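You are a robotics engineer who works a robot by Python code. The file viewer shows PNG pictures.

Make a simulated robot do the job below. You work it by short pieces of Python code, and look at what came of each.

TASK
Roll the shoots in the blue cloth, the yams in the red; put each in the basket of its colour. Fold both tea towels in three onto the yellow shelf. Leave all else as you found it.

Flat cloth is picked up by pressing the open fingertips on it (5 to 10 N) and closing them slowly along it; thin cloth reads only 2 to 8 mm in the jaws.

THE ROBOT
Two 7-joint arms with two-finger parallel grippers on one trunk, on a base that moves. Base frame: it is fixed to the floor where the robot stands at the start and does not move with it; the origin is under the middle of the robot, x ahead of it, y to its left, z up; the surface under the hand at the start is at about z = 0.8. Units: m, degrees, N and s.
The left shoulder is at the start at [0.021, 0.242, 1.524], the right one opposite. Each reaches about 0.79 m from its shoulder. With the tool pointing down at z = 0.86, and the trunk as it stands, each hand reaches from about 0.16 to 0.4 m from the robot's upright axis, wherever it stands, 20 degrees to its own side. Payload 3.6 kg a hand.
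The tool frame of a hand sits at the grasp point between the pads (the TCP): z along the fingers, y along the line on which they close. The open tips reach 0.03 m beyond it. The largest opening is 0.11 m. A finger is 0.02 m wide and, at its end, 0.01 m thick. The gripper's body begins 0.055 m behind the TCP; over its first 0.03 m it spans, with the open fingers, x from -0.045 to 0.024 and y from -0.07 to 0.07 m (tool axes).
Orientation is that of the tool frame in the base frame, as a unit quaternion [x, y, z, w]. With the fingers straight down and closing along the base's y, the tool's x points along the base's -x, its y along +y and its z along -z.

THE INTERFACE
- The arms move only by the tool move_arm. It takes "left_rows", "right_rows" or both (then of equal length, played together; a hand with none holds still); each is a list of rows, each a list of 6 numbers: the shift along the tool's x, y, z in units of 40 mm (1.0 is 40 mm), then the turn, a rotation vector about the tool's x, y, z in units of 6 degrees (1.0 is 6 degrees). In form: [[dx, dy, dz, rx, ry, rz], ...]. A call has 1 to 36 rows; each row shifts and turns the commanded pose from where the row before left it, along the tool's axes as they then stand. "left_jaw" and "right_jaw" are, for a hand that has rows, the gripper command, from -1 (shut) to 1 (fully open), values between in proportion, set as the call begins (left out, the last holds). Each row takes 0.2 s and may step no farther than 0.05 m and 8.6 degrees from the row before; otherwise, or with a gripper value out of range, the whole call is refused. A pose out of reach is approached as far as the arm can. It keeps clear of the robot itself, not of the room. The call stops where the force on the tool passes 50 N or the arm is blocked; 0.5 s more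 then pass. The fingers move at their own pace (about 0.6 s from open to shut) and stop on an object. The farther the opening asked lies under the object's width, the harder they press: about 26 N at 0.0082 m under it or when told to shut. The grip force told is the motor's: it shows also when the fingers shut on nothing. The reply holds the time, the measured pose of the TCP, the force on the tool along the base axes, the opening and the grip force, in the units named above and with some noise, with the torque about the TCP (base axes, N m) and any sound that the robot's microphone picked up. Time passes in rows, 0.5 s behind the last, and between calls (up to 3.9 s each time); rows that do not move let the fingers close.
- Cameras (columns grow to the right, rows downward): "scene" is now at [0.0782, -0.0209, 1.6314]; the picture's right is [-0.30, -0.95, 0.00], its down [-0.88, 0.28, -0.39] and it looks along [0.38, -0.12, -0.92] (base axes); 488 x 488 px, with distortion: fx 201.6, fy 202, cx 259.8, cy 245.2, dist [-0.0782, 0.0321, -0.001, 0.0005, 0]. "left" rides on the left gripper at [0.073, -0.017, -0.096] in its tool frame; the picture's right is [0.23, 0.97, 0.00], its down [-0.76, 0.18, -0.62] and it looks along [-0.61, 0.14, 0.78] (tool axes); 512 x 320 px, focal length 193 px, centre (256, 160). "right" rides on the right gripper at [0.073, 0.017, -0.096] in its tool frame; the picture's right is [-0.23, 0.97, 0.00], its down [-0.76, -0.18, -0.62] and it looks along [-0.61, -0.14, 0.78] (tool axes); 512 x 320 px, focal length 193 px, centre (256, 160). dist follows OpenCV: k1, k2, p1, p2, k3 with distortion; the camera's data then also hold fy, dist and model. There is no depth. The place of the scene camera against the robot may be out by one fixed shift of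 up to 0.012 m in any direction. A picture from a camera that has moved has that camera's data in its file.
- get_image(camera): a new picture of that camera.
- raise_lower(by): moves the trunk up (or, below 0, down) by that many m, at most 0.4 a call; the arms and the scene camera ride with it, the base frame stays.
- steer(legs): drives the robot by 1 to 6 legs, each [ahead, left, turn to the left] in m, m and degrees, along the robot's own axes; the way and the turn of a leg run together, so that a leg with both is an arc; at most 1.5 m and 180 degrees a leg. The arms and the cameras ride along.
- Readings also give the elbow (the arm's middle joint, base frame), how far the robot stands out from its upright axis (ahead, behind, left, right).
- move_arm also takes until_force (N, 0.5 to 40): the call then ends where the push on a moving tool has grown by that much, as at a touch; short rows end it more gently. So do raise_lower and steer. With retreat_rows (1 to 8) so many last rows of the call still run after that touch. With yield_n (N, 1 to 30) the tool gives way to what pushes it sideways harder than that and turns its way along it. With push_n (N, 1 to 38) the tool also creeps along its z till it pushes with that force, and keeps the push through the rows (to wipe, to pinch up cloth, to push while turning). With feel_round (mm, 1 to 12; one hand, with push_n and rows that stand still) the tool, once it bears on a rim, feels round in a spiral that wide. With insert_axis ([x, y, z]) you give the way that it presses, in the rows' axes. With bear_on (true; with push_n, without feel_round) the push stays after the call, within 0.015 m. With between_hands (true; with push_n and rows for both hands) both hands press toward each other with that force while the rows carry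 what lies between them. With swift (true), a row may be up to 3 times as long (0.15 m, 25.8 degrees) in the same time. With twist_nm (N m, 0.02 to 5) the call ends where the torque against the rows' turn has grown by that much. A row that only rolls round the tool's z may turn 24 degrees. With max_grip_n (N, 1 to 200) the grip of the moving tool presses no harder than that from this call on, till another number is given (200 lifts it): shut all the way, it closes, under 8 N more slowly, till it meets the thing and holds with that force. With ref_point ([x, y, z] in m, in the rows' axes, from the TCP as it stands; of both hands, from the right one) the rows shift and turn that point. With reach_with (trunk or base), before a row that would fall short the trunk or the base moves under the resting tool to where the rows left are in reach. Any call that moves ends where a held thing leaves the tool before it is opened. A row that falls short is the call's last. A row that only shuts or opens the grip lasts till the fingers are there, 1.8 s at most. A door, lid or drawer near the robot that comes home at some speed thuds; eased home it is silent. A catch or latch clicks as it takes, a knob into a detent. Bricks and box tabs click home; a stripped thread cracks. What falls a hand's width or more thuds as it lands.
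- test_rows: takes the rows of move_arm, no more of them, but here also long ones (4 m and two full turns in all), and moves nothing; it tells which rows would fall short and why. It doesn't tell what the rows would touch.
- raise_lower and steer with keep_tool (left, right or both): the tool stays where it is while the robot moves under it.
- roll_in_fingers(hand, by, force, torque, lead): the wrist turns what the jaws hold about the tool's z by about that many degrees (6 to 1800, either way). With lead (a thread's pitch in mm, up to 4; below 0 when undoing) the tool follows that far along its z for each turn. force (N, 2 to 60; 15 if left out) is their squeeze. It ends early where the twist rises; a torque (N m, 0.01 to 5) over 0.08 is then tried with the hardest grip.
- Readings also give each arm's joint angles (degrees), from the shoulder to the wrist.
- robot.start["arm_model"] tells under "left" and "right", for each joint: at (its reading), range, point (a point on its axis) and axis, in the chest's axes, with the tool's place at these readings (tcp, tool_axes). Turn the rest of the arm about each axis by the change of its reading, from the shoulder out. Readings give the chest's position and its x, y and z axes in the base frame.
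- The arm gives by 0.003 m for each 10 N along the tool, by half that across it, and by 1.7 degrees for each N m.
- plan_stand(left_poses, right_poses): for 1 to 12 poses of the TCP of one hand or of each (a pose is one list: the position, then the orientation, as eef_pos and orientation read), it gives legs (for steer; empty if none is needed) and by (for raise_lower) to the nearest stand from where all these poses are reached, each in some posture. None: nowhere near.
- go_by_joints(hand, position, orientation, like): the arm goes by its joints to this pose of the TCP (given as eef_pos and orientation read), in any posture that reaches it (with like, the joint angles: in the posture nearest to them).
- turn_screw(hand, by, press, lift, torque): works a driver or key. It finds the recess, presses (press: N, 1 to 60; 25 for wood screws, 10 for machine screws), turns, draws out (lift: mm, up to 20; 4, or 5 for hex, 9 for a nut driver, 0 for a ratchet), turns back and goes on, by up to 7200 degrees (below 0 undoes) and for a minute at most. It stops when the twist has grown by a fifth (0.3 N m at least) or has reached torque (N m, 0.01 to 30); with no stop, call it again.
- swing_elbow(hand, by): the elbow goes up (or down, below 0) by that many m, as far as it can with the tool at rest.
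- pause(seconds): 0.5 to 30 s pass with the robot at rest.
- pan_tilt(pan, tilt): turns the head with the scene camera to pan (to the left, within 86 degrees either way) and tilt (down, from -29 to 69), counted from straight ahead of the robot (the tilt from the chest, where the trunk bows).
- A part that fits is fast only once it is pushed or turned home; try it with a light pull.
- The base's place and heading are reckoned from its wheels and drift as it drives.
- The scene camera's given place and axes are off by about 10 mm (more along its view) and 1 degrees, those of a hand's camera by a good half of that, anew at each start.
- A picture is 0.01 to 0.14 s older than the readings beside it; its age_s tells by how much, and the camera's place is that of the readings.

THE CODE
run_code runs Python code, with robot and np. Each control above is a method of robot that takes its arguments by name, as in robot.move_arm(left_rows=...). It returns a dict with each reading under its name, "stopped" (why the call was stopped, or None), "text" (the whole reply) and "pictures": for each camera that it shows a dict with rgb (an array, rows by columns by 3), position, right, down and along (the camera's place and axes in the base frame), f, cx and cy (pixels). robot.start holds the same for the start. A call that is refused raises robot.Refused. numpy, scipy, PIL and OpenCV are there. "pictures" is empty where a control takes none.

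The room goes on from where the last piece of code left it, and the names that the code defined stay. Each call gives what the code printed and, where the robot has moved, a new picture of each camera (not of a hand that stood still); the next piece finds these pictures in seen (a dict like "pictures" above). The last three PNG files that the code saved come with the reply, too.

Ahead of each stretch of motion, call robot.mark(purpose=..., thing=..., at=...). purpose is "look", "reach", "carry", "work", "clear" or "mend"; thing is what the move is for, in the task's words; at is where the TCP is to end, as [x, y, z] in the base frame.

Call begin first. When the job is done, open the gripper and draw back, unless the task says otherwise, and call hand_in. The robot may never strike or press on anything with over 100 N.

Request:
begin()

```text
The code runs in /workdir/runs/start0.
clock: 0.0
left_eef_pos: [0.3445, 0.0204, 1.0624]
left_orientation: [0.001, 1.0, -0.003, -0.002]
left_wrist_force: [0.0, 0.0, 0.0]
left_wrist_torque: [0.0, 0.0, 0.0]
left_opening: 0.11
left_grasp_force: 0.1
left_joint angles: [43.9, 13.4, -81.4, 86.7, 77.0, -101.0, 103.4]
left_elbow: [0.2391, 0.2859, 1.3029]
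right_eef_pos: [0.3696, -0.2994, 1.0341]
right_orientation: [0.001, 1.0, -0.002, -0.001]
right_wrist_force: [0.0, 0.0, 0.0]
right_wrist_torque: [0.0, 0.0, 0.0]
right_opening: 0.11
right_grasp_force: 0.0
right_joint angles: [8.0, -5.5, 16.4, 90.8, 131.7, 119.4, 123.0]
right_elbow: [0.0911, -0.22, 1.22]
trunk travel left (down, up): [-0.637, 0.126]
robot x, y, heading: [0.0041, -0.0023, -0.0]
stands out: [0.43, 0.28, 0.35, 0.37]
chest position: [0.0018, -0.0, 1.5243]
chest axes: [[1.0, 0.0, -0.004], [0.0, 1.0, 0.0001], [0.004, -0.0001, 1.0]]
head pan, tilt: [-17.6, 66.8]
at 0 s; pictures: scene, right, left
```

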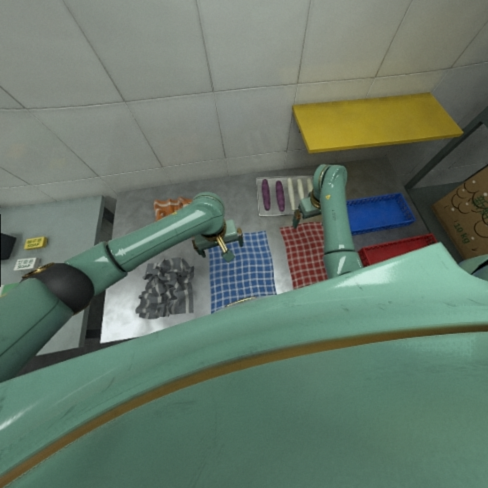

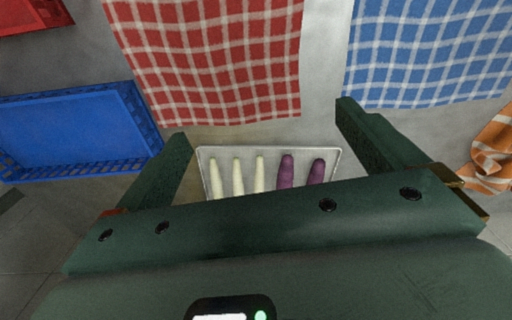

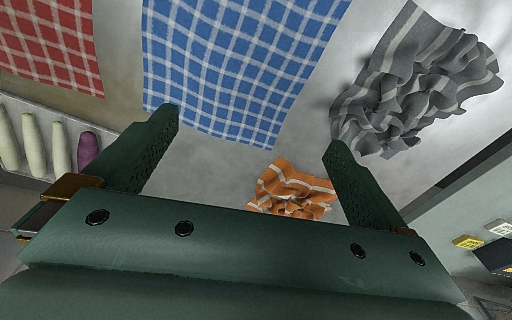

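```python
import numpy as np, cv2, json
from PIL import Image
s=robot.start
print(s.keys())
for k,v in s.items():
    if k not in('pictures','text'): print(k,v)
for c,p in s['pictures'].items():
    print(c,{k:(v if k!='rgb' else v.shape) for k,v in p.items()})
def save(img,name,scale=1,crop=None):
    if crop: img=img[crop[1]:crop[3],crop[0]:crop[2]]
    im=cv2.resize(np.ascontiguousarray(img),None,fx=scale,fy=scale,interpolation=cv2.INTER_CUBIC)
    Image.fromarray(im).save(name)
save(s['pictures']['scene']['rgb'],'a.png',3,(80,70,488,370))
```

```text
dict_keys(['stopped', 'text', 'clock', 'left_eef_pos', 'left_orientation', 'left_wrist_force', 'left_wrist_torque', 'left_opening', 'left_grasp_force', 'left_joint angles', 'left_elbow', 'right_eef_pos', 'right_orientation', 'right_wrist_force', 'right_wrist_torque', 'right_opening', 'right_grasp_force', 'right_joint angles', 'right_elbow', 'trunk travel left (down, up)', 'robot x, y, heading', 'stands out', 'chest position', 'chest axes', 'head pan, tilt', 'pictures', 'arm_model'])
stopped None
clock 0.0
left_eef_pos [0.3445, 0.0204, 1.0624]
left_orientation [0.001, 1.0, -0.003, -0.002]
left_wrist_force [0.0, 0.0, 0.0]
left_wrist_torque [0.0, 0.0, 0.0]
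left_opening 0.11
left_grasp_force 0.1
left_joint angles [43.9, 13.4, -81.4, 86.7, 77.0, -101.0, 103.4]
left_elbow [0.2391, 0.2859, 1.3029]
right_eef_pos [0.3696, -0.2994, 1.0341]
right_orientation [0.001, 1.0, -0.002, -0.001]
right_wrist_force [0.0, 0.0, 0.0]
right_wrist_torque [0.0, 0.0, 0.0]
right_opening 0.11
right_grasp_force 0.0
right_joint angles [8.0, -5.5, 16.4, 90.8, 131.7, 119.4, 123.0]
right_elbow [0.0911, -0.22, 1.22]
trunk travel left (down, up) [-0.637, 0.126]
robot x, y, heading [0.0041, -0.0023, -0.0]
stands out [0.43, 0.28, 0.35, 0.37]
chest position [0.0018, -0.0, 1.5243]
chest axes [[1.0, 0.0, -0.004], [0.0, 1.0, 0.0001], [0.004, -0.0001, 1.0]]
head pan, tilt [-17.6, 66.8]
arm_model {'left': {'at': [43.87, 13.42, -81.44, 86.74, 76.99, -101.0, 103.36], 'range': [[-66.0, 170.0], [-23.0, 147.0], [-147.0, 147.0], [2.0, 144.0], [-164.0, 164.0], [-164.0, 164.0], [-172.0, 172.0]], 'point': [[0.0195, 0.1738, 0.0002], [0.0195, 0.2418, 0.0002], [0.0826, 0.2635, -0.0654], [0.2377, 0.2862, -0.2203], [0.2849, 0.2072, -0.25], [0.3445, 0.0218, -0.27], [0.3444, 0.0214, -0.325]], 'axis': [[0.0, -1.0, 0.0001], [0.7207, 0.0, 0.6932], [-0.6743, -0.2321, 0.7011], [-0.6888, -0.1448, -0.7104], [-0.3043, 0.9471, 0.102], [-0.8417, 0.2038, 0.5], [0.0012, 0.0058, 1.0]], 'slides': [False, False, False, False, False, False, False], 'tcp': [0.3443, 0.0207, -0.46], 'tool_axes': [[-1.0, 0.001, 0.0012], [0.001, 1.0, -0.0058], [-0.0012, -0.0058, -1.0]]}, 'right': {'at': [7.98, -5.53, 16.44, 90.82, 131.72, 119.39, 123.01], 'range': [[-66.0, 170.0], [-23.0, 147.0], [-147.0, 147.0], [2.0, 144.0], [-164.0, 164.0], [-164.0, 164.0], [-172.0, 172.0]], 'point': [[0.0195, -0.1736, 0.0003], [0.0195, -0.2416, 0.0003], [0.0325, -0.2326, -0.092], [0.0905, -0.2198, -0.3042], [0.1827, -0.2432, -0.3217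], [0.369, -0.2986, -0.2981], [0.3691, -0.2987, -0.3531]], 'axis': [[0.0, -1.0, 0.0001], [-0.9903, 0.0, -0.1392], [0.1385, 0.0964, -0.9857], [-0.2673, -0.9547, -0.1309], [0.9515, -0.283, 0.1205], [0.7283, 0.4684, -0.5003], [0.0019, -0.0031, -1.0]], 'slides': [False, False, False, False, False, False, False], 'tcp': [0.3694, -0.2992, -0.4881], 'tool_axes': [[-1.0, 0.0025, -0.0019], [0.0025, 1.0, -0.0031], [0.0019, -0.0031, -1.0]]}}
scene {'position': array([ 0.0782, -0.0209,  1.6314]), 'right': array([-0.3017, -0.9534,  0.    ]), 'down': array([-0.8762,  0.2772, -0.3942]), 'along': array([ 0.3758, -0.119 , -0.919 ]), 'f': 201.6, 'cx': 259.8, 'cy': 245.2, 'fy': 202.0, 'dist': array([-0.0782,  0.0321, -0.001 ,  0.0005,  0.    ]), 'model': 'radial', 'age_s': 0.036, 'rgb': (488, 488, 3)}
right {'position': array([ 0.2966, -0.2819,  1.1299]), 'right': array([ 0.2294,  0.9734, -0.0046]), 'down': array([ 0.7636, -0.177 ,  0.621 ]), 'along': array([ 0.6036, -0.146 , -0.7838]), 'f': 192.8, 'cx': 256.0, 'cy': 160.0, 'age_s': 0.039, 'rgb': (320, 512, 3)}
left {'position': array([0.2721, 0.0042, 1.1597]), 'right': array([-0.2266,  0.974 , -0.0048]), 'down': array([0.766 , 0.1812, 0.6167]), 'along': array([ 0.6016,  0.1362, -0.7871]), 'f': 192.8, 'cx': 256.0, 'cy': 160.0, 'age_s': 0.053, 'rgb': (320, 512, 3)}
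at 0 s; pictures: a.png
```

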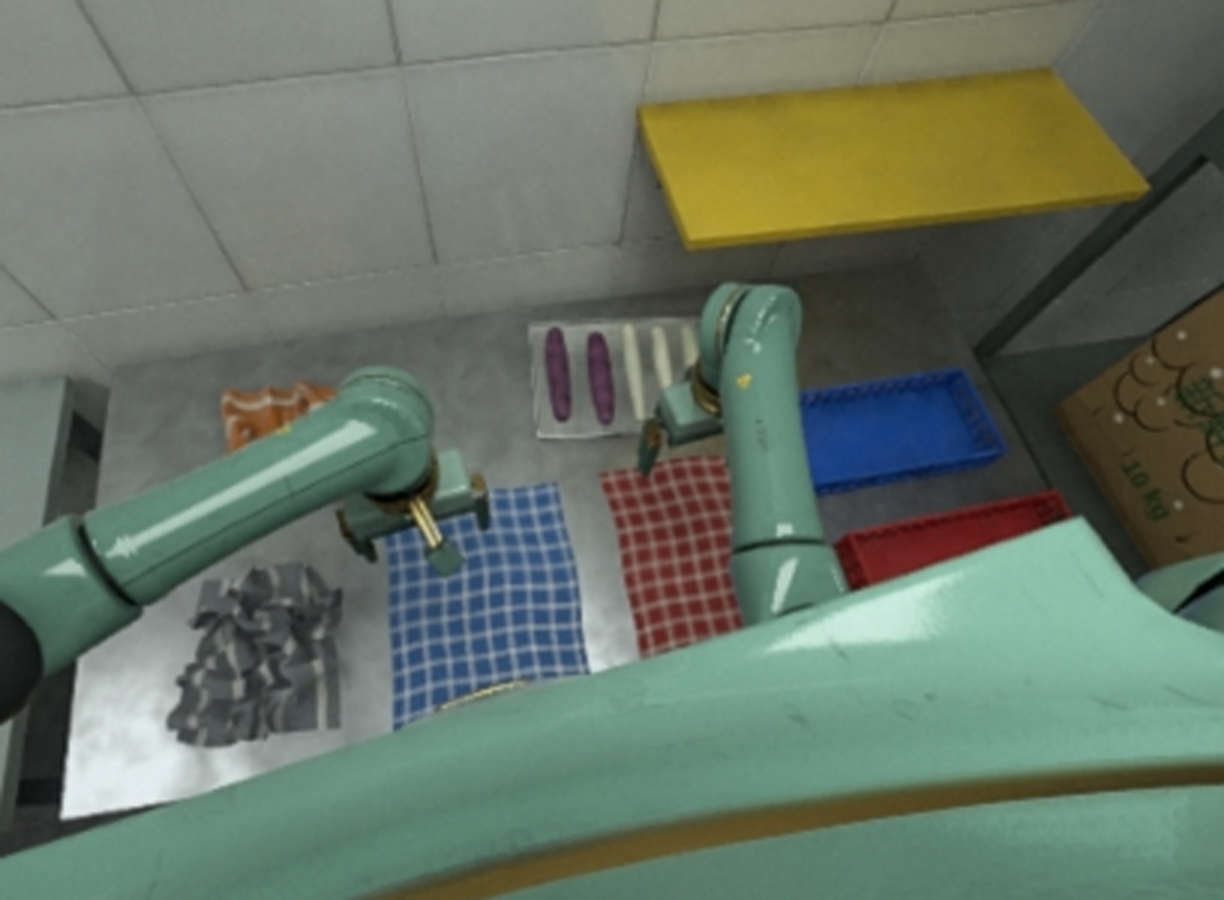

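```python
from scipy.spatial.transform import Rotation as Rot
def camK(p):
    K=np.array([[p['f'],0,p['cx']],[0,p.get('fy',p['f']),p['cy']],[0,0,1.]])
    d=np.array(p.get('dist',np.zeros(5)),float)
    R=np.array([p['right'],p['down'],p['along']],float)
    return K,d,R,np.array(p['position'],float)
def proj(p,P):
    K,d,R,c=camK(p); P=np.asarray(P,float); sh=P.shape
    Q=(P.reshape(-1,3)-c)@R.T
    z=np.where(Q[:,2]>1e-3,Q[:,2],np.nan)
    x=Q[:,0]/z;y=Q[:,1]/z;r2=x*x+y*y
    k=1+d[0]*r2+d[1]*r2**2+d[4]*r2**3
    xd=x*k+2*d[2]*x*y+d[3]*(r2+2*x*x); yd=y*k+d[2]*(r2+2*y*y)+2*d[3]*x*y
    return np.stack([K[0,0]*xd+K[0,2],K[1,1]*yd+K[1,2]],-1).reshape(sh[:-1]+(2,))
def ray(p,u,v):
    K,d,R,c=camK(p)
    n=cv2.undistortPointsIter(np.array([[[u,v]]],float),K,d,None,None,(cv2.TERM_CRITERIA_COUNT|cv2.TERM_CRITERIA_EPS,100,1e-9))[0,0]
    r=R.T@np.array([n[0],n[1],1]); return c,r/np.linalg.norm(r)
def onz(p,u,v,z=0.8):
    c,r=ray(p,u,v); return c+r*(z-c[2])/r[2]
def tri(obs):
    A=np.zeros((3,3));b=np.zeros(3);L=[]
    for p,u,v in obs:
        c,r=ray(p,u,v);M=np.eye(3)-np.outer(r,r);A+=M;b+=M@c;L.append((M,c))
    X=np.linalg.solve(A,b)
    return X,[round(float(np.linalg.norm(M@(X-c))),4) for M,c in L]
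def ortho(p,name=None,z=0.8,xr=(0.1,0.9),yr=(-0.9,0.7),res=0.00125,grid=0.1):
    xs=np.arange(xr[1],xr[0],-res); ys=np.arange(yr[1],yr[0],-res)
    X,Y=np.meshgrid(xs,ys,indexing='ij')
    uv=proj(p,np.stack([X,Y,np.full_like(X,z)],-1)); uv=np.nan_to_num(uv,nan=-100).astype(np.float32)
    im=cv2.remap(np.ascontiguousarray(p['rgb']),uv[...,0],uv[...,1],cv2.INTER_CUBIC)
    if grid:
        o=im.copy()
        for x in np.arange(np.ceil(xr[0]/grid-1e-6)*grid,xr[1],grid):
            r=int(round((xr[1]-x)/res)); cv2.line(o,(0,r),(o.shape[1],r),(0,255,0),1); cv2.putText(im,'%.2f'%x,(2,r-2),0,0.45,(255,255,0),1);cv2.putText(o,'%.2f'%x,(2,r-2),0,0.45,(255,255,0),1)
        for y in np.arange(np.ceil(yr[0]/grid-1e-6)*grid,yr[1],grid):
            c=int(round((yr[1]-y)/res)); cv2.line(o,(c,0),(c,o.shape[0]),(0,255,0),1); cv2.putText(im,'%.2f'%y,(c+2,12),0,0.45,(255,255,0),1);cv2.putText(o,'%.2f'%y,(c+2,12),0,0.45,(255,255,0),1)
        im=cv2.addWeighted(im,0.7,o,0.3,0)
    if name: Image.fromarray(im).save(name)
    return im
P0=s['pictures']
ortho(P0['scene'],'a.png');ortho(P0['left'],'b.png');ortho(P0['right'],'c.png')
```

```text
at 0 s; pictures: a.png, b.png, c.png
```

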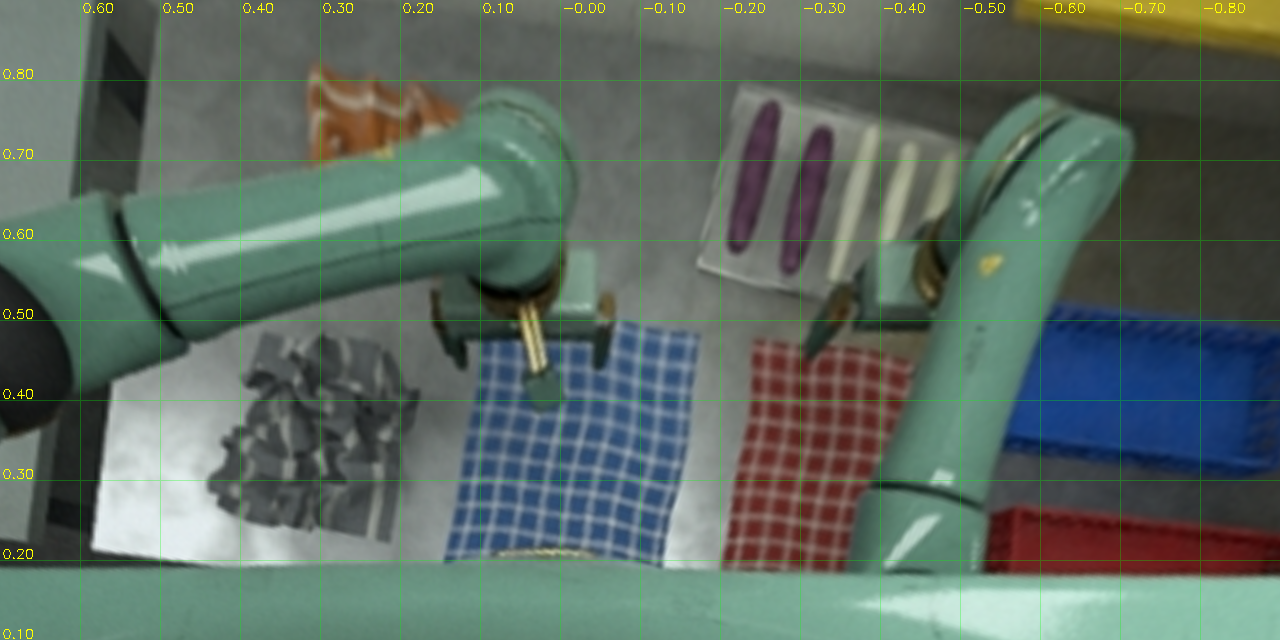

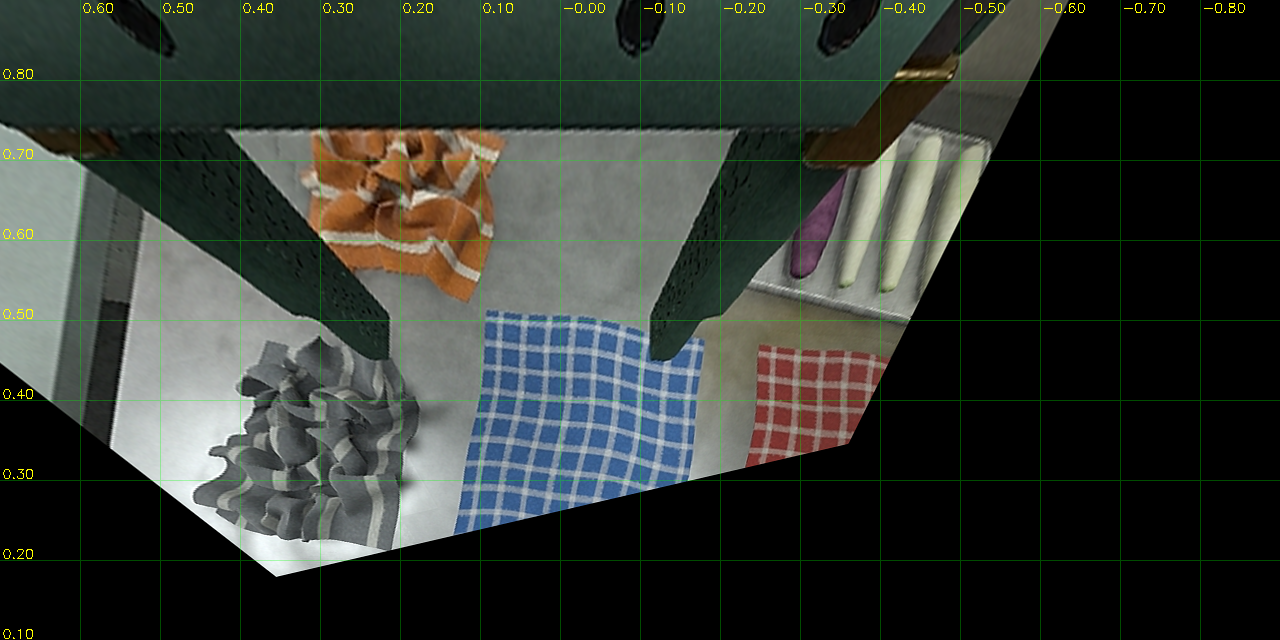

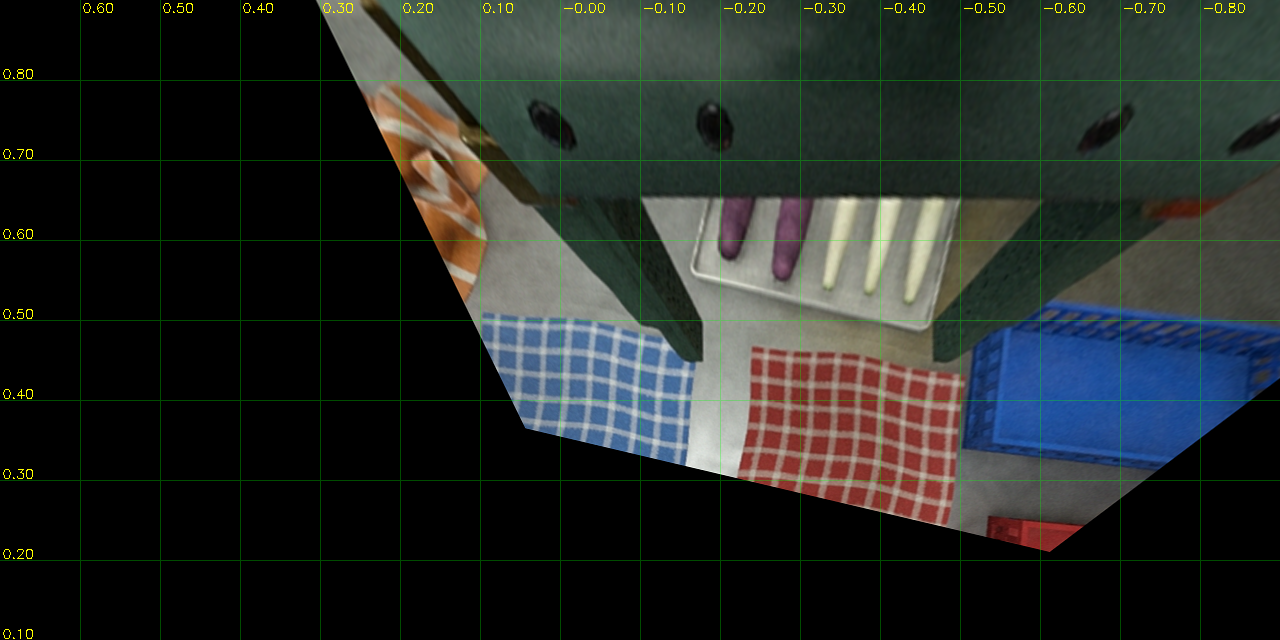

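```python
import time
print([m for m in dir(robot) if not m.startswith('_')])
save(P0['left']['rgb'],'b.png',2.5);save(P0['right']['rgb'],'c.png',2.5)
print(tri([(P0['left'],105,99),(P0['right'],301,118),(P0['scene'],280,227.5)]))
print(tri([(P0['left'],272,151),(P0['right'],505,97)]))
for n,(u,v) in dict(tFL=(100.5,343),tBL=(117,193),tBR=(386,157),shFL=(309.5,151),shBL=(293,105),shBR=(431,93),shFR=(463,133)).items():
    print(n,onz(P0['scene'],u,v).round(3))
```

```text
['Refused', 'start']
(array([ 0.46687212, -0.2411393 ,  0.81072331]), [0.003, 0.0008, 0.0031])
(array([0.50534703, 0.093162  , 0.81146671]), [0.0001, 0.0001])
tFL [0.212 0.583 0.8  ]
tBL [0.928 0.498 0.8  ]
tBR [ 0.725 -0.988  0.8  ]
shFL [ 0.892 -0.578  0.8  ]
shBL [ 1.321 -0.647  0.8  ]
shBR [ 1.167 -1.637  0.8  ]
shFR [ 0.759 -1.566  0.8  ]
at 0 s; pictures: b.png, c.png
```

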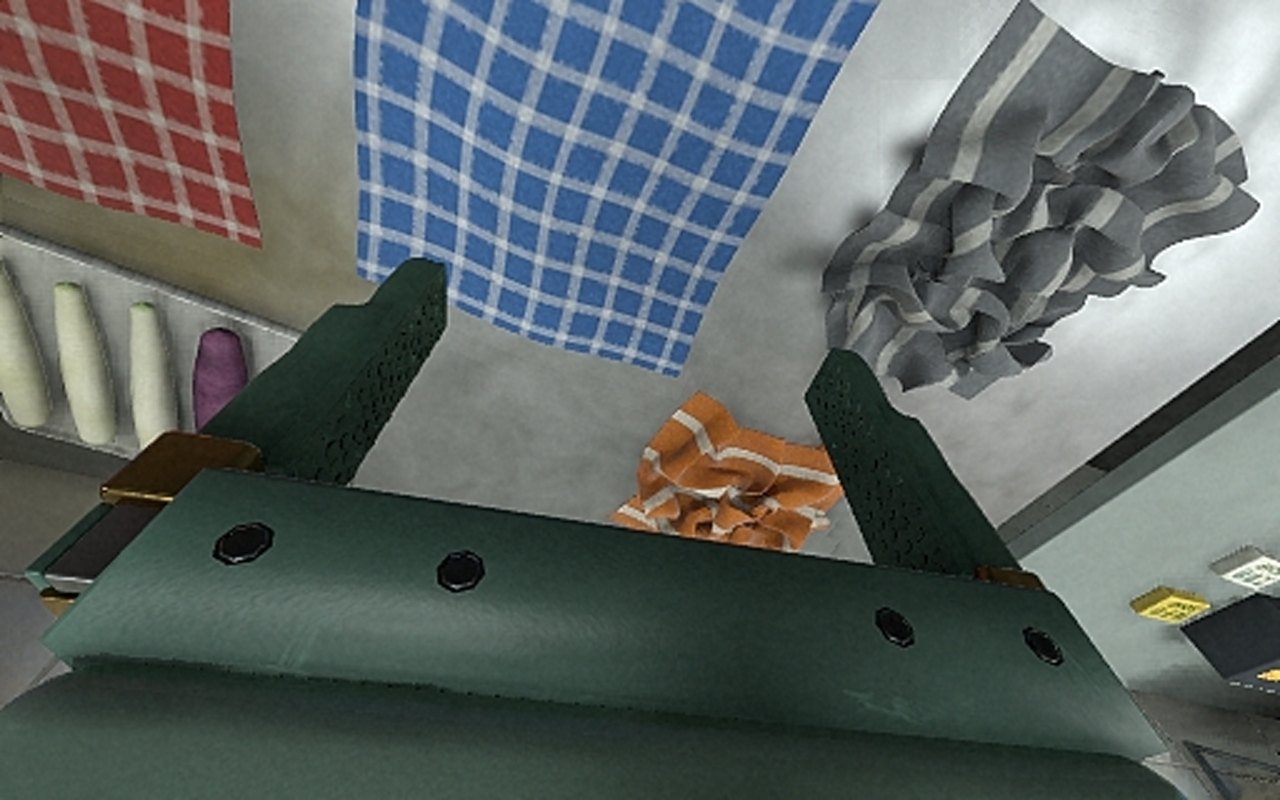

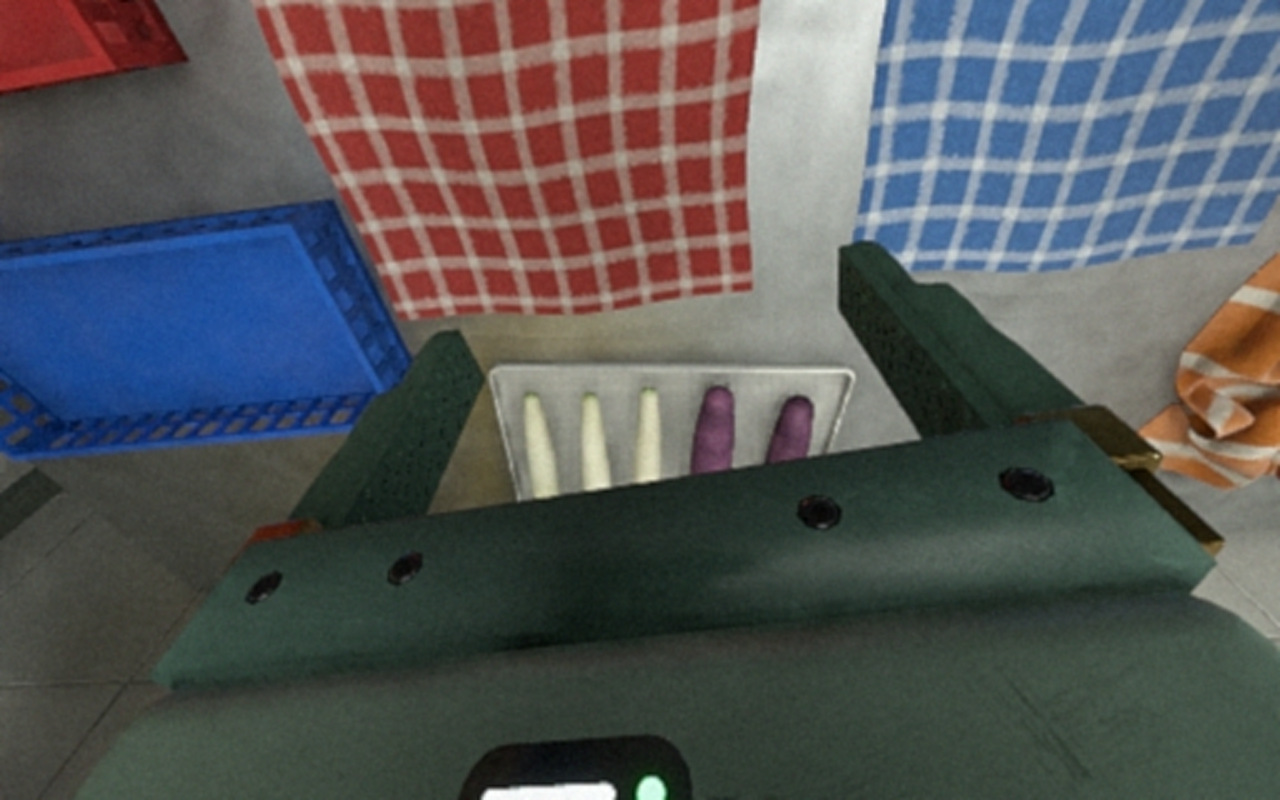

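```python
AM=s['arm_model']
def fk(hand,q,full=False):
    m=AM[hand]; R=np.eye(3); t=np.zeros(3); pts=[];axs=[]
    for i in range(7):
        a=np.array(m['axis'][i]);a=a/np.linalg.norm(a);p=np.array(m['point'][i])
        pts.append(R@p+t);axs.append(R@a)
        Ri=Rot.from_rotvec(a*np.radians(q[i]-m['at'][i])).as_matrix()
        t=R@(p-Ri@p)+t; R=R@Ri
    P=R@np.array(m['tcp'])+t; A=R@np.array(m['tool_axes']).T
    return (P,A,np.array(pts),np.array(axs)) if full else (P,A)
for h in('left','right'):
    P,A,pts,ax=fk(h,[0,0,0,0,0,0,0],True);print(h,P.round(3),A.round(2),pts.round(3),ax.round(2),sep='\n')
def quat(R): return Rot.from_matrix(R).as_quat()
DOWN=np.diag([-1.,1,-1])
def Rz(a): return Rot.from_euler('z',a,degrees=True).as_matrix()
def Ry(a): return Rot.from_euler('y',a,degrees=True).as_matrix()
def Rx(a): return Rot.from_euler('x',a,degrees=True).as_matrix()
for tilt in(0,20,35):
    R=Rz(-7.8)@Ry(-tilt)@DOWN
    ps=[[0.66,-0.24,0.84]+list(quat(R)),[0.61,-0.46,0.84]+list(quat(R))]
    r=robot.plan_stand(right_poses=ps); print(tilt,r)
```

```text
left
[ 0.02   0.242 -0.79 ]
[[-1.  0.  0.]
 [ 0.  1. -0.]
 [-0. -0. -1.]]
[[ 0.02   0.174  0.   ]
 [ 0.02   0.242  0.   ]
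 [ 0.02   0.242 -0.093]
 [ 0.049  0.242 -0.312]
 [ 0.02   0.242 -0.404]
 [ 0.02   0.242 -0.6  ]
 [ 0.02   0.242 -0.655]]
[[ 0.   -1.    0.  ]
 [ 1.   -0.    0.  ]
 [-0.    0.    1.  ]
 [-0.   -1.    0.  ]
 [-0.    0.    1.  ]
 [-0.   -0.87  0.5 ]
 [-0.    0.    1.  ]]
right
[ 0.02  -0.242 -0.79 ]
[[-1.  0.  0.]
 [ 0.  1. -0.]
 [-0. -0. -1.]]
[[ 0.02  -0.174  0.   ]
 [ 0.019 -0.242  0.   ]
 [ 0.02  -0.242 -0.093]
 [ 0.049 -0.242 -0.312]
 [ 0.02  -0.242 -0.404]
 [ 0.02  -0.242 -0.6  ]
 [ 0.02  -0.242 -0.655]]
[[ 0.   -1.    0.  ]
 [-1.    0.   -0.  ]
 [ 0.    0.   -1.  ]
 [ 0.   -1.   -0.  ]
 [ 0.   -0.   -1.  ]
 [ 0.   -0.87 -0.5 ]
 [ 0.   -0.   -1.  ]]
0 {'stopped': None, 'text': 'legs: []\nby: -0.6', 'legs': [], 'by': -0.6, 'pictures': {}}
20 {'stopped': None, 'text': 'legs: []\nby: -0.5', 'legs': [], 'by': -0.5, 'pictures': {}}
35 {'stopped': None, 'text': 'legs: []\nby: -0.4', 'legs': [], 'by': -0.4, 'pictures': {}}
at 0 s; pictures: scene
```

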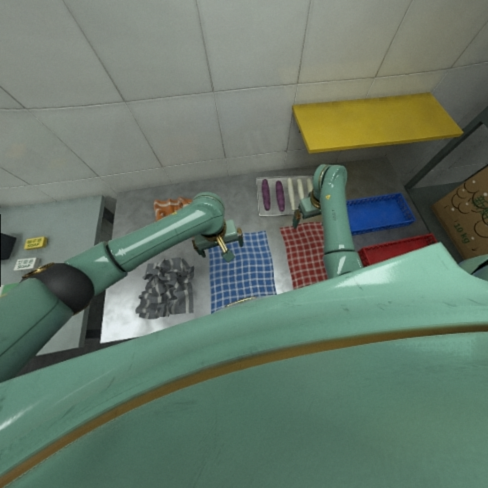

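```python
t0=time.time()
for z in(0.84,1.0,1.2):
    out=[]
    for x in np.arange(0.30,0.96,0.04):
        r=robot.plan_stand(right_poses=[[float(x),-0.242,z,0,1,0,0]])
        out.append((round(float(x),2),r.get('by'),r.get('legs')))
    print(z,out)
print(time.time()-t0)
```

```text
0.84 [(0.3, -0.1, []), (0.34, -0.2, []), (0.38, -0.2, []), (0.42, -0.2, []), (0.46, -0.3, []), (0.5, -0.3, []), (0.54, -0.4, []), (0.58, -0.5, []), (0.62, -0.5, []), (0.66, -0.6, []), (0.7, -0.4, [[0.0, -0.075, 0.0], [0.0, 0.0, 60.0]]), (0.74, -0.4, [[0.0, -0.15, 0.0], [0.0, 0.0, 60.0]]), (0.78, -0.4, [[0.0, -0.15, 0.0], [0.0, 0.0, 60.0]]), (0.82, -0.4, [[0.0, -0.225, 0.0], [0.0, 0.0, 60.0]]), (0.86, None, None), (0.9, None, None), (0.94, None, None)]
1.0 [(0.3, 0.0, []), (0.34, 0.0, []), (0.38, -0.1, []), (0.42, -0.1, []), (0.46, -0.2, []), (0.5, -0.2, []), (0.54, -0.3, []), (0.58, -0.5, []), (0.62, -0.4, [[0.0, 0.0, 15.0]]), (0.66, -0.4, [[0.0, 0.0, 30.0]]), (0.7, -0.3, [[0.0, -0.075, 0.0], [0.0, 0.0, 60.0]]), (0.74, -0.4, [[0.0, -0.15, 0.0], [0.0, 0.0, 60.0]]), (0.78, -0.4, [[0.0, -0.15, 0.0], [0.0, 0.0, 60.0]]), (0.82, None, None), (0.86, None, None), (0.9, None, None), (0.94, None, None)]
1.2 [(0.3, 0.0, []), (0.34, 0.0, []), (0.38, 0.0, []), (0.42, 0.0, []), (0.46, 0.0, []), (0.5, -0.1, []), (0.54, 0.0, [[0.0, 0.0, 15.0]]), (0.58, 0.0, [[0.0, 0.0, 30.0]]), (0.62, -0.1, [[0.0, 0.0, 30.0]]), (0.66, 0.0, [[0.0, 0.0, 60.0]]), (0.7, -0.1, [[0.0, -0.075, 0.0], [0.0, 0.0, 60.0]]), (0.74, -0.1, [[0.0, -0.075, 0.0], [0.0, 0.0, 60.0]]), (0.78, -0.1, [[0.0, -0.075, 0.0], [0.0, 0.0, 60.0]]), (0.82, None, None), (0.86, None, None), (0.9, None, None), (0.94, None, None)]
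6.960637807846069
at 0 s; pictures: scene
```

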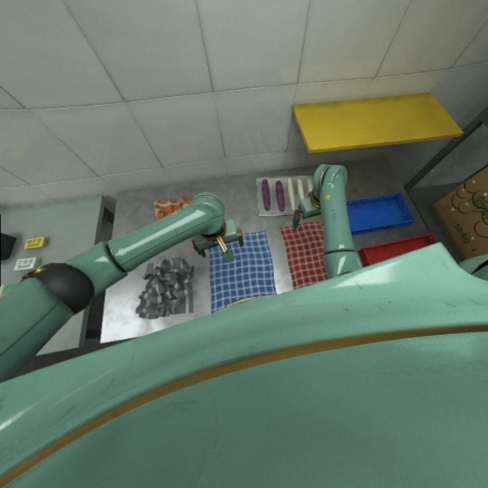

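```python
robot.mark(purpose="reach",thing="the shoots",at=[0.37,-0.30,1.034])
r=robot.raise_lower(by=-0.3,keep_tool="both")
print(r['text'])
```

```text
clock: 3.5
left_eef_pos: [0.3442, 0.0205, 1.063]
left_orientation: [0.002, 1.0, -0.001, -0.002]
left_wrist_force: [0.0, 0.1, -0.1]
left_wrist_torque: [-0.02, 0.0, 0.01]
left_opening: 0.11
left_grasp_force: 0.1
left_joint angles: [69.0, 17.2, -80.6, 111.3, 112.8, -123.8, 133.4]
left_elbow: [0.32, 0.3071, 1.2151]
right_eef_pos: [0.3693, -0.2992, 1.0345]
right_orientation: [0.003, 1.0, -0.002, 0.0]
right_wrist_force: [0.3, 0.3, 0.1]
right_wrist_torque: [-0.05, 0.05, -0.01]
right_opening: 0.11
right_grasp_force: 0.0
right_joint angles: [20.8, 39.1, -17.0, 119.4, 154.5, 163.6, 141.3]
right_elbow: [0.1409, -0.4319, 1.1069]
right hand out of reach, approached as far as the arm can: row 1
trunk travel left (down, up): [-0.448, 0.316]
robot x, y, heading: [0.0041, -0.0023, -0.0]
stands out: [0.43, 0.28, 0.36, 0.51]
chest position: [0.0176, 0.0, 1.3345]
chest axes: [[0.9989, 0.0, -0.0479], [0.0, 1.0, 0.0], [0.0479, 0.0, 0.9989]]
head pan, tilt: [-17.6, 66.8]
at 4 s; pictures: scene
```

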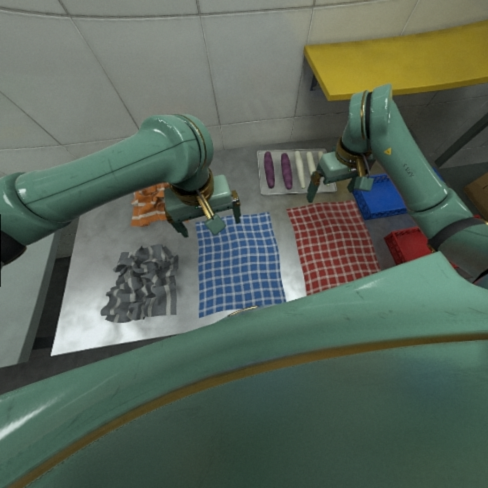

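```python
P1=seen['scene']; print({k:v for k,v in P1.items() if k!='rgb'})
ortho(P1,'a.png',z=0.81,xr=(0.0,0.95),yr=(-1.0,0.65),res=0.00125)
save(P1['rgb'],'b.png',3,(40,10,488,370))
```

```text
{'position': array([ 0.0985, -0.0209,  1.4412]), 'right': array([-0.3017, -0.9534,  0.    ]), 'down': array([-0.8762,  0.2772, -0.3943]), 'along': array([ 0.3759, -0.119 , -0.919 ]), 'f': 201.6, 'cx': 259.8, 'cy': 245.2, 'fy': 202.0, 'dist': array([-0.0782,  0.0321, -0.001 ,  0.0005,  0.    ]), 'model': 'radial', 'age_s': 0.028}
at 4 s; pictures: a.png, b.png
```

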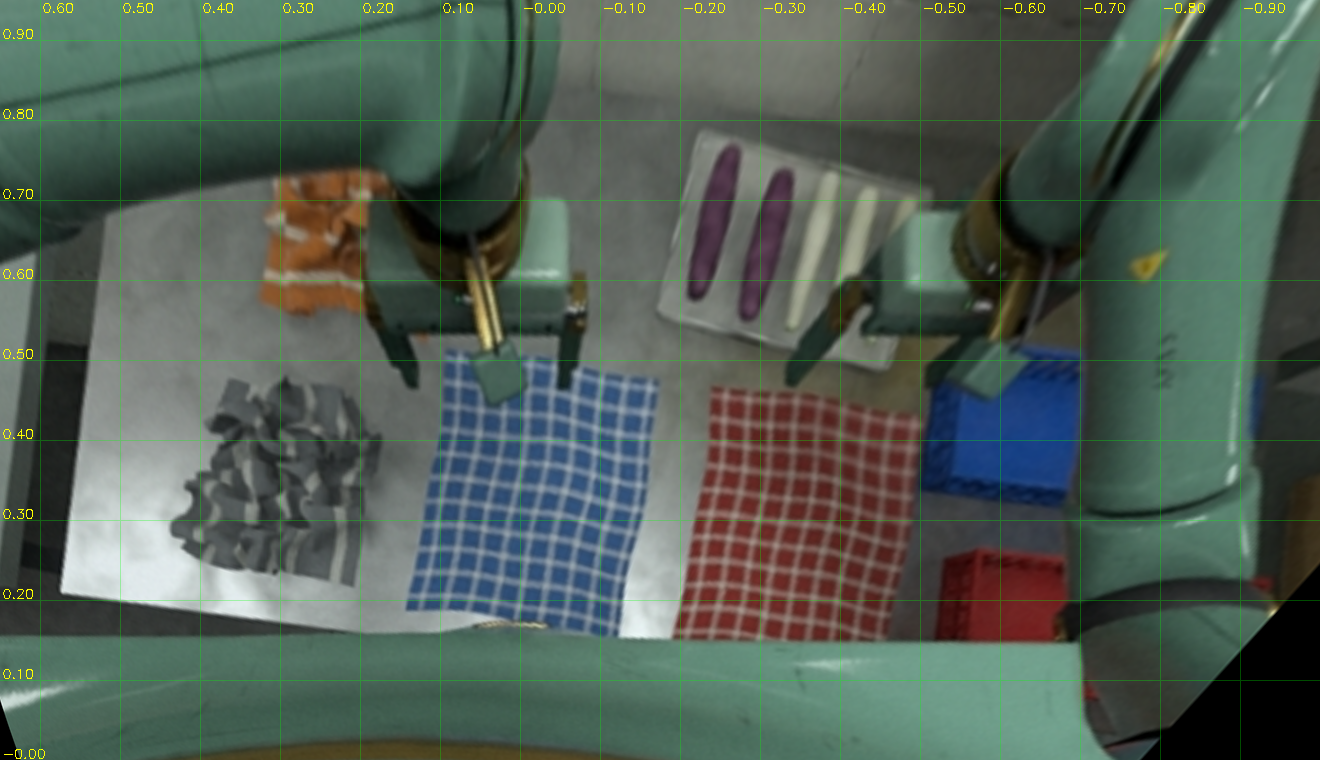

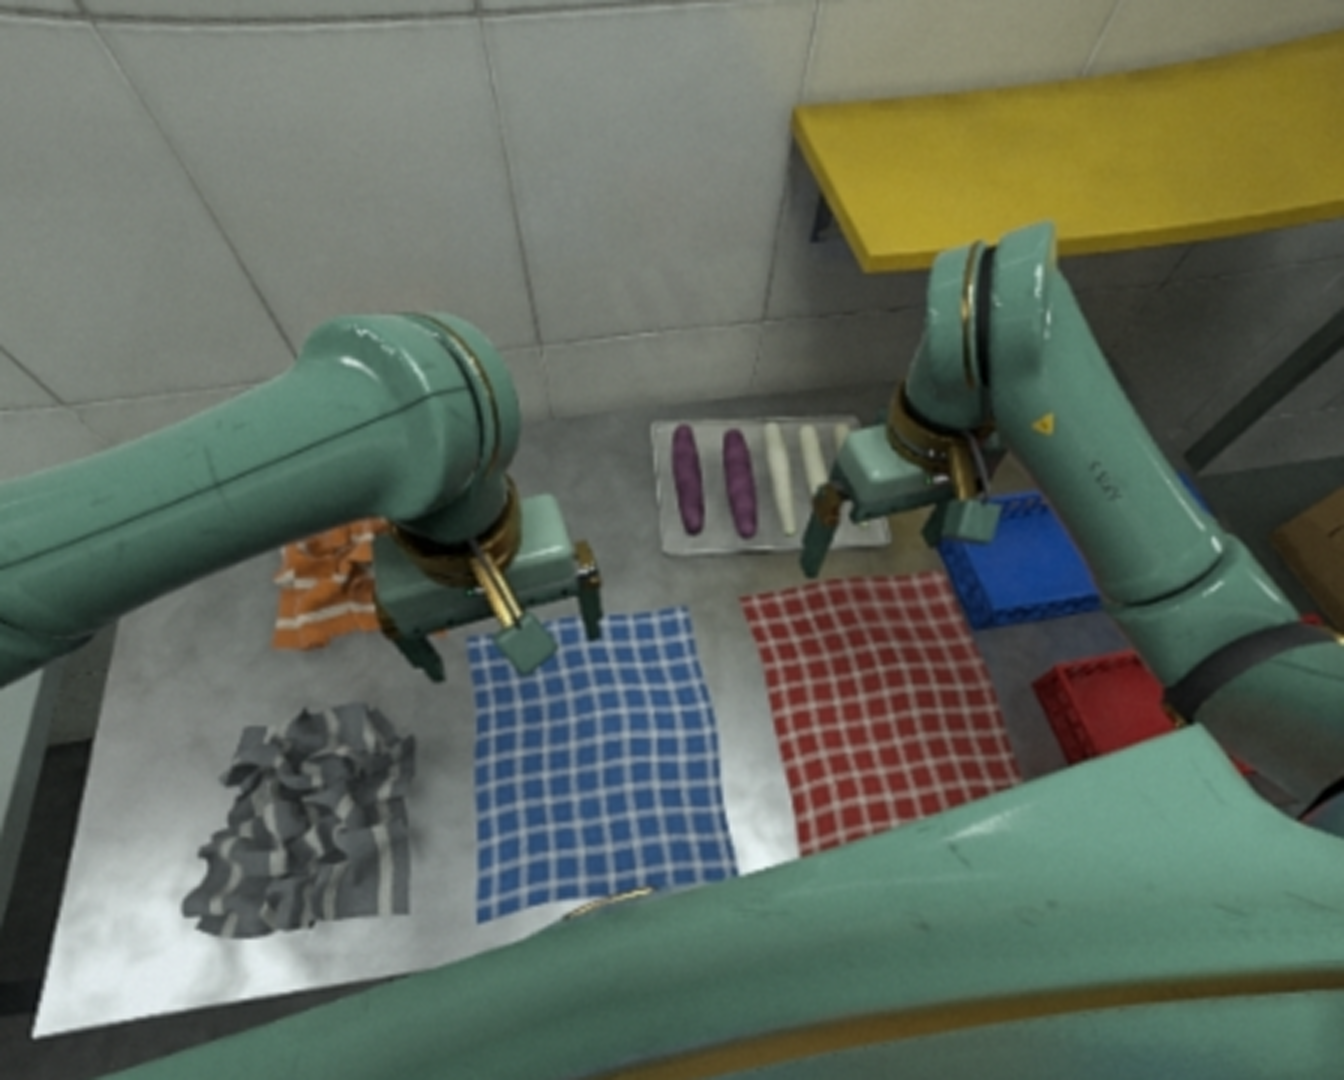

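```python
def px(X,Y,sc,off=(0,0)): return ((X+0.5)/sc-0.5+off[0],(Y+0.5)/sc-0.5+off[1])
S0=P0['scene'];o0=(80,70);o1=(40,10)
TH=-7.8; RT=Rz(TH)
def toT(P): return RT.T@np.asarray(P,float)
def toB(P): return RT@np.asarray(P,float)
for n,a,b in[('shFL top',(686,243),(865,258)),('shBL',(639,107),(794,108)),('shFL bot',(688,250),(867,272)),('tableFL',(61,820),(34,1036))]:
    X,e=tri([(S0,*px(*a,3,o0)),(P1,*px(*b,3,o1))]);print(n,X.round(3),toT(X).round(3),e)
print(toT(onz(P1,*px(34,1036,3,o1),0.81)),toT(onz(P1,*px(430,970,3,o1),0.81)))
print('back',toT(onz(S0,117,193,0.81)),toT(onz(S0,386,157,0.81)))
# vegetables near tips, right cam vs scene
R0=P0['right'];L0=P0['left']
for n,a,b in[('yam1',(694,533),(797,398)),('yam2',(746,537),(719,388)),('sh1',(790,534),(648,390))]:
    X,e=tri([(P1,*px(*a,3,o1)),(R0,*px(*b,2.5))]);print(n,X.round(3),toT(X).round(3),e)
for n,a,b in[('yam2',(220,330),(719,388)),('sh1',(142,303),(648,390)),('sh2',(68,283),(590,395))]:
    X,e=tri([(L0,*px(*a,2.5)),(R0,*px(*b,2.5))]);print(n,X.round(3),toT(X).round(3),e)
def orthoT(p,name=None,z=0.81,xr=(0.1,0.9),yr=(-0.9,0.7),res=0.00125,grid=0.1):
    q=dict(p)
    for k in('position','right','down','along'): q[k]=toT(p[k])
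    return ortho(q,name,z,xr,yr,res,grid)
ims=[orthoT(p,None,0.825,(0.52,0.85),(-0.45,-0.03),0.001,0.05) for p in(S0,P1,L0,R0)]
Image.fromarray(cv2.resize(np.vstack([np.hstack(ims[:2]),np.hstack(ims[2:])]),None,fx=1.5,fy=1.5,interpolation=cv2.INTER_CUBIC)).save('a.png')
```

```text
shFL top [ 0.563 -0.349  1.138] [ 0.605 -0.269  1.138] [0.0007, 0.0007]
shBL [ 0.81  -0.388  1.141] [ 0.855 -0.275  1.141] [0.0, 0.0]
shFL bot [ 0.565 -0.355  1.125] [ 0.608 -0.275  1.125] [0.0011, 0.0011]
tableFL [0.214 0.594 0.788] [0.132 0.617 0.788] [0.0001, 0.0001]
[0.13068358 0.59607559 0.81      ] [0.12971563 0.21619822 0.81      ]
back [0.84289264 0.61177433 0.81      ] [ 0.84270499 -0.87043413  0.81      ]
yam1 [ 0.567 -0.215  0.819] [ 0.591 -0.136  0.819] [0.0034, 0.0034]
yam2 [ 0.54  -0.276  0.82 ] [ 0.573 -0.2    0.82 ] [0.003, 0.003]
sh1 [ 0.529 -0.332  0.82 ] [ 0.569 -0.257  0.82 ] [0.0025, 0.0025]
yam2 [ 0.531 -0.276  0.829] [ 0.563 -0.201  0.829] [0.001, 0.001]
sh1 [ 0.523 -0.331  0.825] [ 0.563 -0.257  0.825] [0.0005, 0.0005]
sh2 [ 0.516 -0.377  0.826] [ 0.562 -0.303  0.826] [0.0004, 0.0004]
at 4 s; pictures: a.png
```

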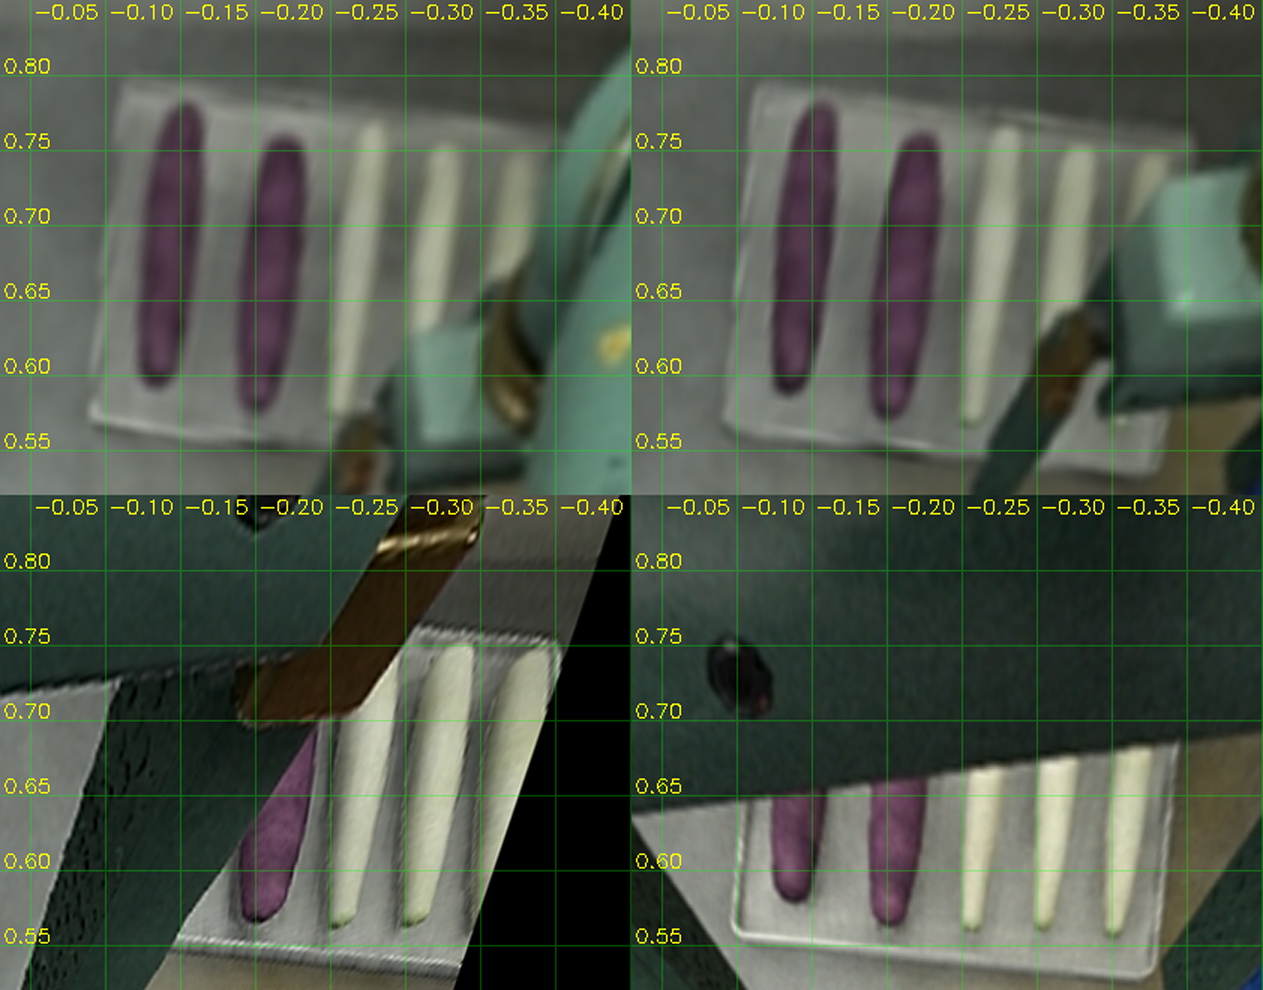

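```python
from scipy.optimize import least_squares
from scipy.spatial.transform import Slerp
ST=dict(r)   # latest readings
def upd(r):
    for k,v in r.items():
        if k!='pictures': ST[k]=v
    return r
def pose(h): return np.array(ST[h+'_eef_pos']),Rot.from_quat(ST[h+'_orientation']).as_matrix()
def chest(): return np.array(ST['chest position']),np.array(ST['chest axes']).T
def ik(h,P,R,q0=None,ch=None,w=0.002):
    c,C=ch if ch else chest()
    Pc=C.T@(np.asarray(P)-c);Rc=C.T@R
    rg=np.array(AM[h]['range']);q0=np.array(ST[h+'_joint angles'] if q0 is None else q0,float)
    q0=np.clip(q0,rg[:,0]+1.1,rg[:,1]-1.1)
    def f(q):
        p,A=fk(h,q);return np.r_[(p-Pc)*100,Rot.from_matrix(A@Rc.T).as_rotvec()*20,(q-q0)*w]
    o=least_squares(f,q0,bounds=(rg[:,0]+1,rg[:,1]-1),max_nfev=60)
    p,A,pts,_=fk(h,o.x,True)
    return o.x,float(np.linalg.norm(p-Pc)),float(np.degrees(np.linalg.norm(Rot.from_matrix(A@Rc.T).as_rotvec()))),(C@pts.T).T+c
def ori(yaw=0,tilt=0,spin=0):
    "table frame: fingers lean by tilt toward heading yaw; spin about the tool's z"
    return RT@Rz(yaw)@Ry(-tilt)@DOWN@Rz(spin)
ch=(np.array([0.035,0,1.2]),Ry(5))
for tilt in(20,30,35):
  for spin in(0,180):
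    q=None;print('tilt',tilt,'spin',spin)
    q=np.array(ST['right_joint angles']); 
    if spin: q[6]-=180
    for n,P,yaw in[('pre',(0.5,-0.27,0.93),-7),('sh1',(0.665,-0.269,0.835),-7),('sh3',(0.66,-0.366,0.835),-9),('yam1',(0.675,-0.145,0.84),-7),('mid',(0.42,-0.15,0.92),45),('blue',(0.30,0.03,0.835),90),('red',(0.30,-0.305,0.84),90)]:
        q,e,ea,pts=ik('right',toB(P),ori(yaw,tilt,spin),q,ch);print(' ',n,q.round(0),round(e,3),round(ea,1),'elbow',toT(pts[3]).round(2))
```

```text
tilt 20 spin 0
  pre [ 23.  28.  -4. 118. 146. 146. 151.] 0.0 0.0 elbow [ 0.22 -0.36  0.95]
  sh1 [ 45.  11.   1.  61. 155.  98. 158.] 0.0 0.0 elbow [ 0.31 -0.26  0.98]
  sh3 [ 45.  19.   7.  57. 161.  95. 151.] 0.0 0.0 elbow [ 0.31 -0.31  0.99]
  yam1 [ 51.  -1.  -4.  54. 147.  96. 170.] 0.0 0.0 elbow [ 0.33 -0.19  1.  ]
  mid [ 18.  27. -15. 130. 163. 142. 125.] 0.0 0.0 elbow [ 0.2  -0.35  0.93]
  blue [ 15.  11. -46. 122. 162. 127. 110.] 0.0 0.0 elbow [ 0.17 -0.26  0.9 ]
  red [-14.  18.  27. 129. 163. 155.  32.] 0.0 0.0 elbow [ 0.03 -0.35  0.91]
tilt 20 spin 180
  pre [ 23.  28.  -4. 118. 146. 146. -29.] 0.0 0.0 elbow [ 0.22 -0.36  0.95]
  sh1 [ 45.  11.   1.  61. 155.  98. -22.] 0.0 0.0 elbow [ 0.31 -0.26  0.98]
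  sh3 [ 45.  19.   7.  57. 161.  95. -29.] 0.0 0.0 elbow [ 0.31 -0.31  0.99]
  yam1 [ 51.  -1.  -4.  54. 147.  96. -10.] 0.0 0.0 elbow [ 0.33 -0.19  1.  ]
  mid [ 18.  27. -15. 130. 163. 142. -55.] 0.0 0.0 elbow [ 0.2  -0.35  0.93]
  blue [ 15.  11. -46. 122. 162. 127. -70.] 0.0 0.0 elbow [ 0.17 -0.26  0.9 ]
  red [ -14.   18.   27.  129.  163.  155. -148.] 0.0 0.0 elbow [ 0.03 -0.35  0.91]
tilt 30 spin 0
  pre [ 16.  23.  -0. 123. 147. 132. 156.] 0.0 0.0 elbow [ 0.19 -0.34  0.92]
  sh1 [ 38.  10.   4.  70. 156.  89. 162.] 0.0 0.0 elbow [ 0.28 -0.26  0.96]
  sh3 [ 38.  17.  11.  67. 163.  86. 155.] 0.0 0.0 elbow [ 0.28 -0.3   0.96]
  yam1 [ 43.  -4.   1.  64. 143.  87. 171.] 0.0 0.0 elbow [ 0.3  -0.18  0.97]
  mid [  9.  16.  -4. 134. 163. 134. 118.] 0.0 0.0 elbow [ 0.15 -0.31  0.9 ]
  blue [  2.   4. -31. 123. 163. 121.  96.] 0.0 0.0 elbow [ 0.1  -0.24  0.89]
  red [-12.  14.  34. 124. 163. 163.  20.] 0.0 0.1 elbow [ 0.04 -0.33  0.91]
tilt 30 spin 180
  pre [ 16.  23.  -0. 123. 147. 132. -24.] 0.0 0.0 elbow [ 0.19 -0.34  0.92]
  sh1 [ 38.  10.   4.  70. 156.  89. -18.] 0.0 0.0 elbow [ 0.28 -0.26  0.96]
  sh3 [ 38.  17.  11.  67. 163.  86. -25.] 0.0 0.0 elbow [ 0.28 -0.3   0.96]
  yam1 [ 43.  -2.  -3.  64. 145.  88.  -7.] 0.0 0.0 elbow [ 0.3  -0.19  0.97]
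  mid [  9.  16.  -4. 134. 163. 134. -62.] 0.0 0.0 elbow [ 0.15 -0.31  0.9 ]
  blue [  2.   4. -31. 123. 163. 121. -84.] 0.0 0.0 elbow [ 0.1  -0.24  0.89]
  red [ -12.   14.   34.  124.  163.  163. -160.] 0.0 0.1 elbow [ 0.04 -0.33  0.91]
tilt 35 spin 0
  pre [ 13.  21.   1. 126. 148. 124. 159.] 0.0 0.0 elbow [ 0.17 -0.33  0.91]
  sh1 [ 35.   9.   4.  74. 157.  83. 165.] 0.0 0.0 elbow [ 0.27 -0.26  0.95]
  sh3 [ 35.  14.  15.  71. 163.  81. 155.] 0.0 0.0 elbow [ 0.27 -0.29  0.95]
  yam1 [ 40.  -7.   4.  68. 140.  81. 171.] 0.0 0.0 elbow [ 0.28 -0.17  0.96]
  mid [  6.   9.   2. 135. 163. 130. 111.] 0.0 0.0 elbow [ 0.13 -0.28  0.89]
  blue [ -4.  -3. -24. 124. 163. 120.  86.] 0.0 0.0 elbow [ 0.06 -0.21  0.89]
  red [-11.  11.  36. 122. 163. 163.  16.] 0.007 2.5 elbow [ 0.04 -0.31  0.9 ]
tilt 35 spin 180
  pre [ 13.  21.   1. 126. 148. 124. -21.] 0.0 0.0 elbow [ 0.17 -0.33  0.91]
  sh1 [ 35.   9.   4.  74. 157.  83. -15.] 0.0 0.0 elbow [ 0.27 -0.26  0.95]
  sh3 [ 35.  14.  15.  71. 163.  81. -25.] 0.0 0.0 elbow [ 0.27 -0.29  0.95]
  yam1 [ 40.  -5.   1.  68. 142.  82.  -7.] 0.0 0.0 elbow [ 0.28 -0.18  0.96]
  mid [  6.   9.   2. 135. 163. 130. -69.] 0.0 0.0 elbow [ 0.13 -0.28  0.89]
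  blue [ -4.  -3. -24. 124. 163. 120. -94.] 0.0 0.0 elbow [ 0.06 -0.21  0.89]
  red [ -11.   11.   36.  122.  163.  163. -164.] 0.007 2.5 elbow [ 0.04 -0.32  0.9 ]
at 4 s; pictures: none, as the robot has not moved
```

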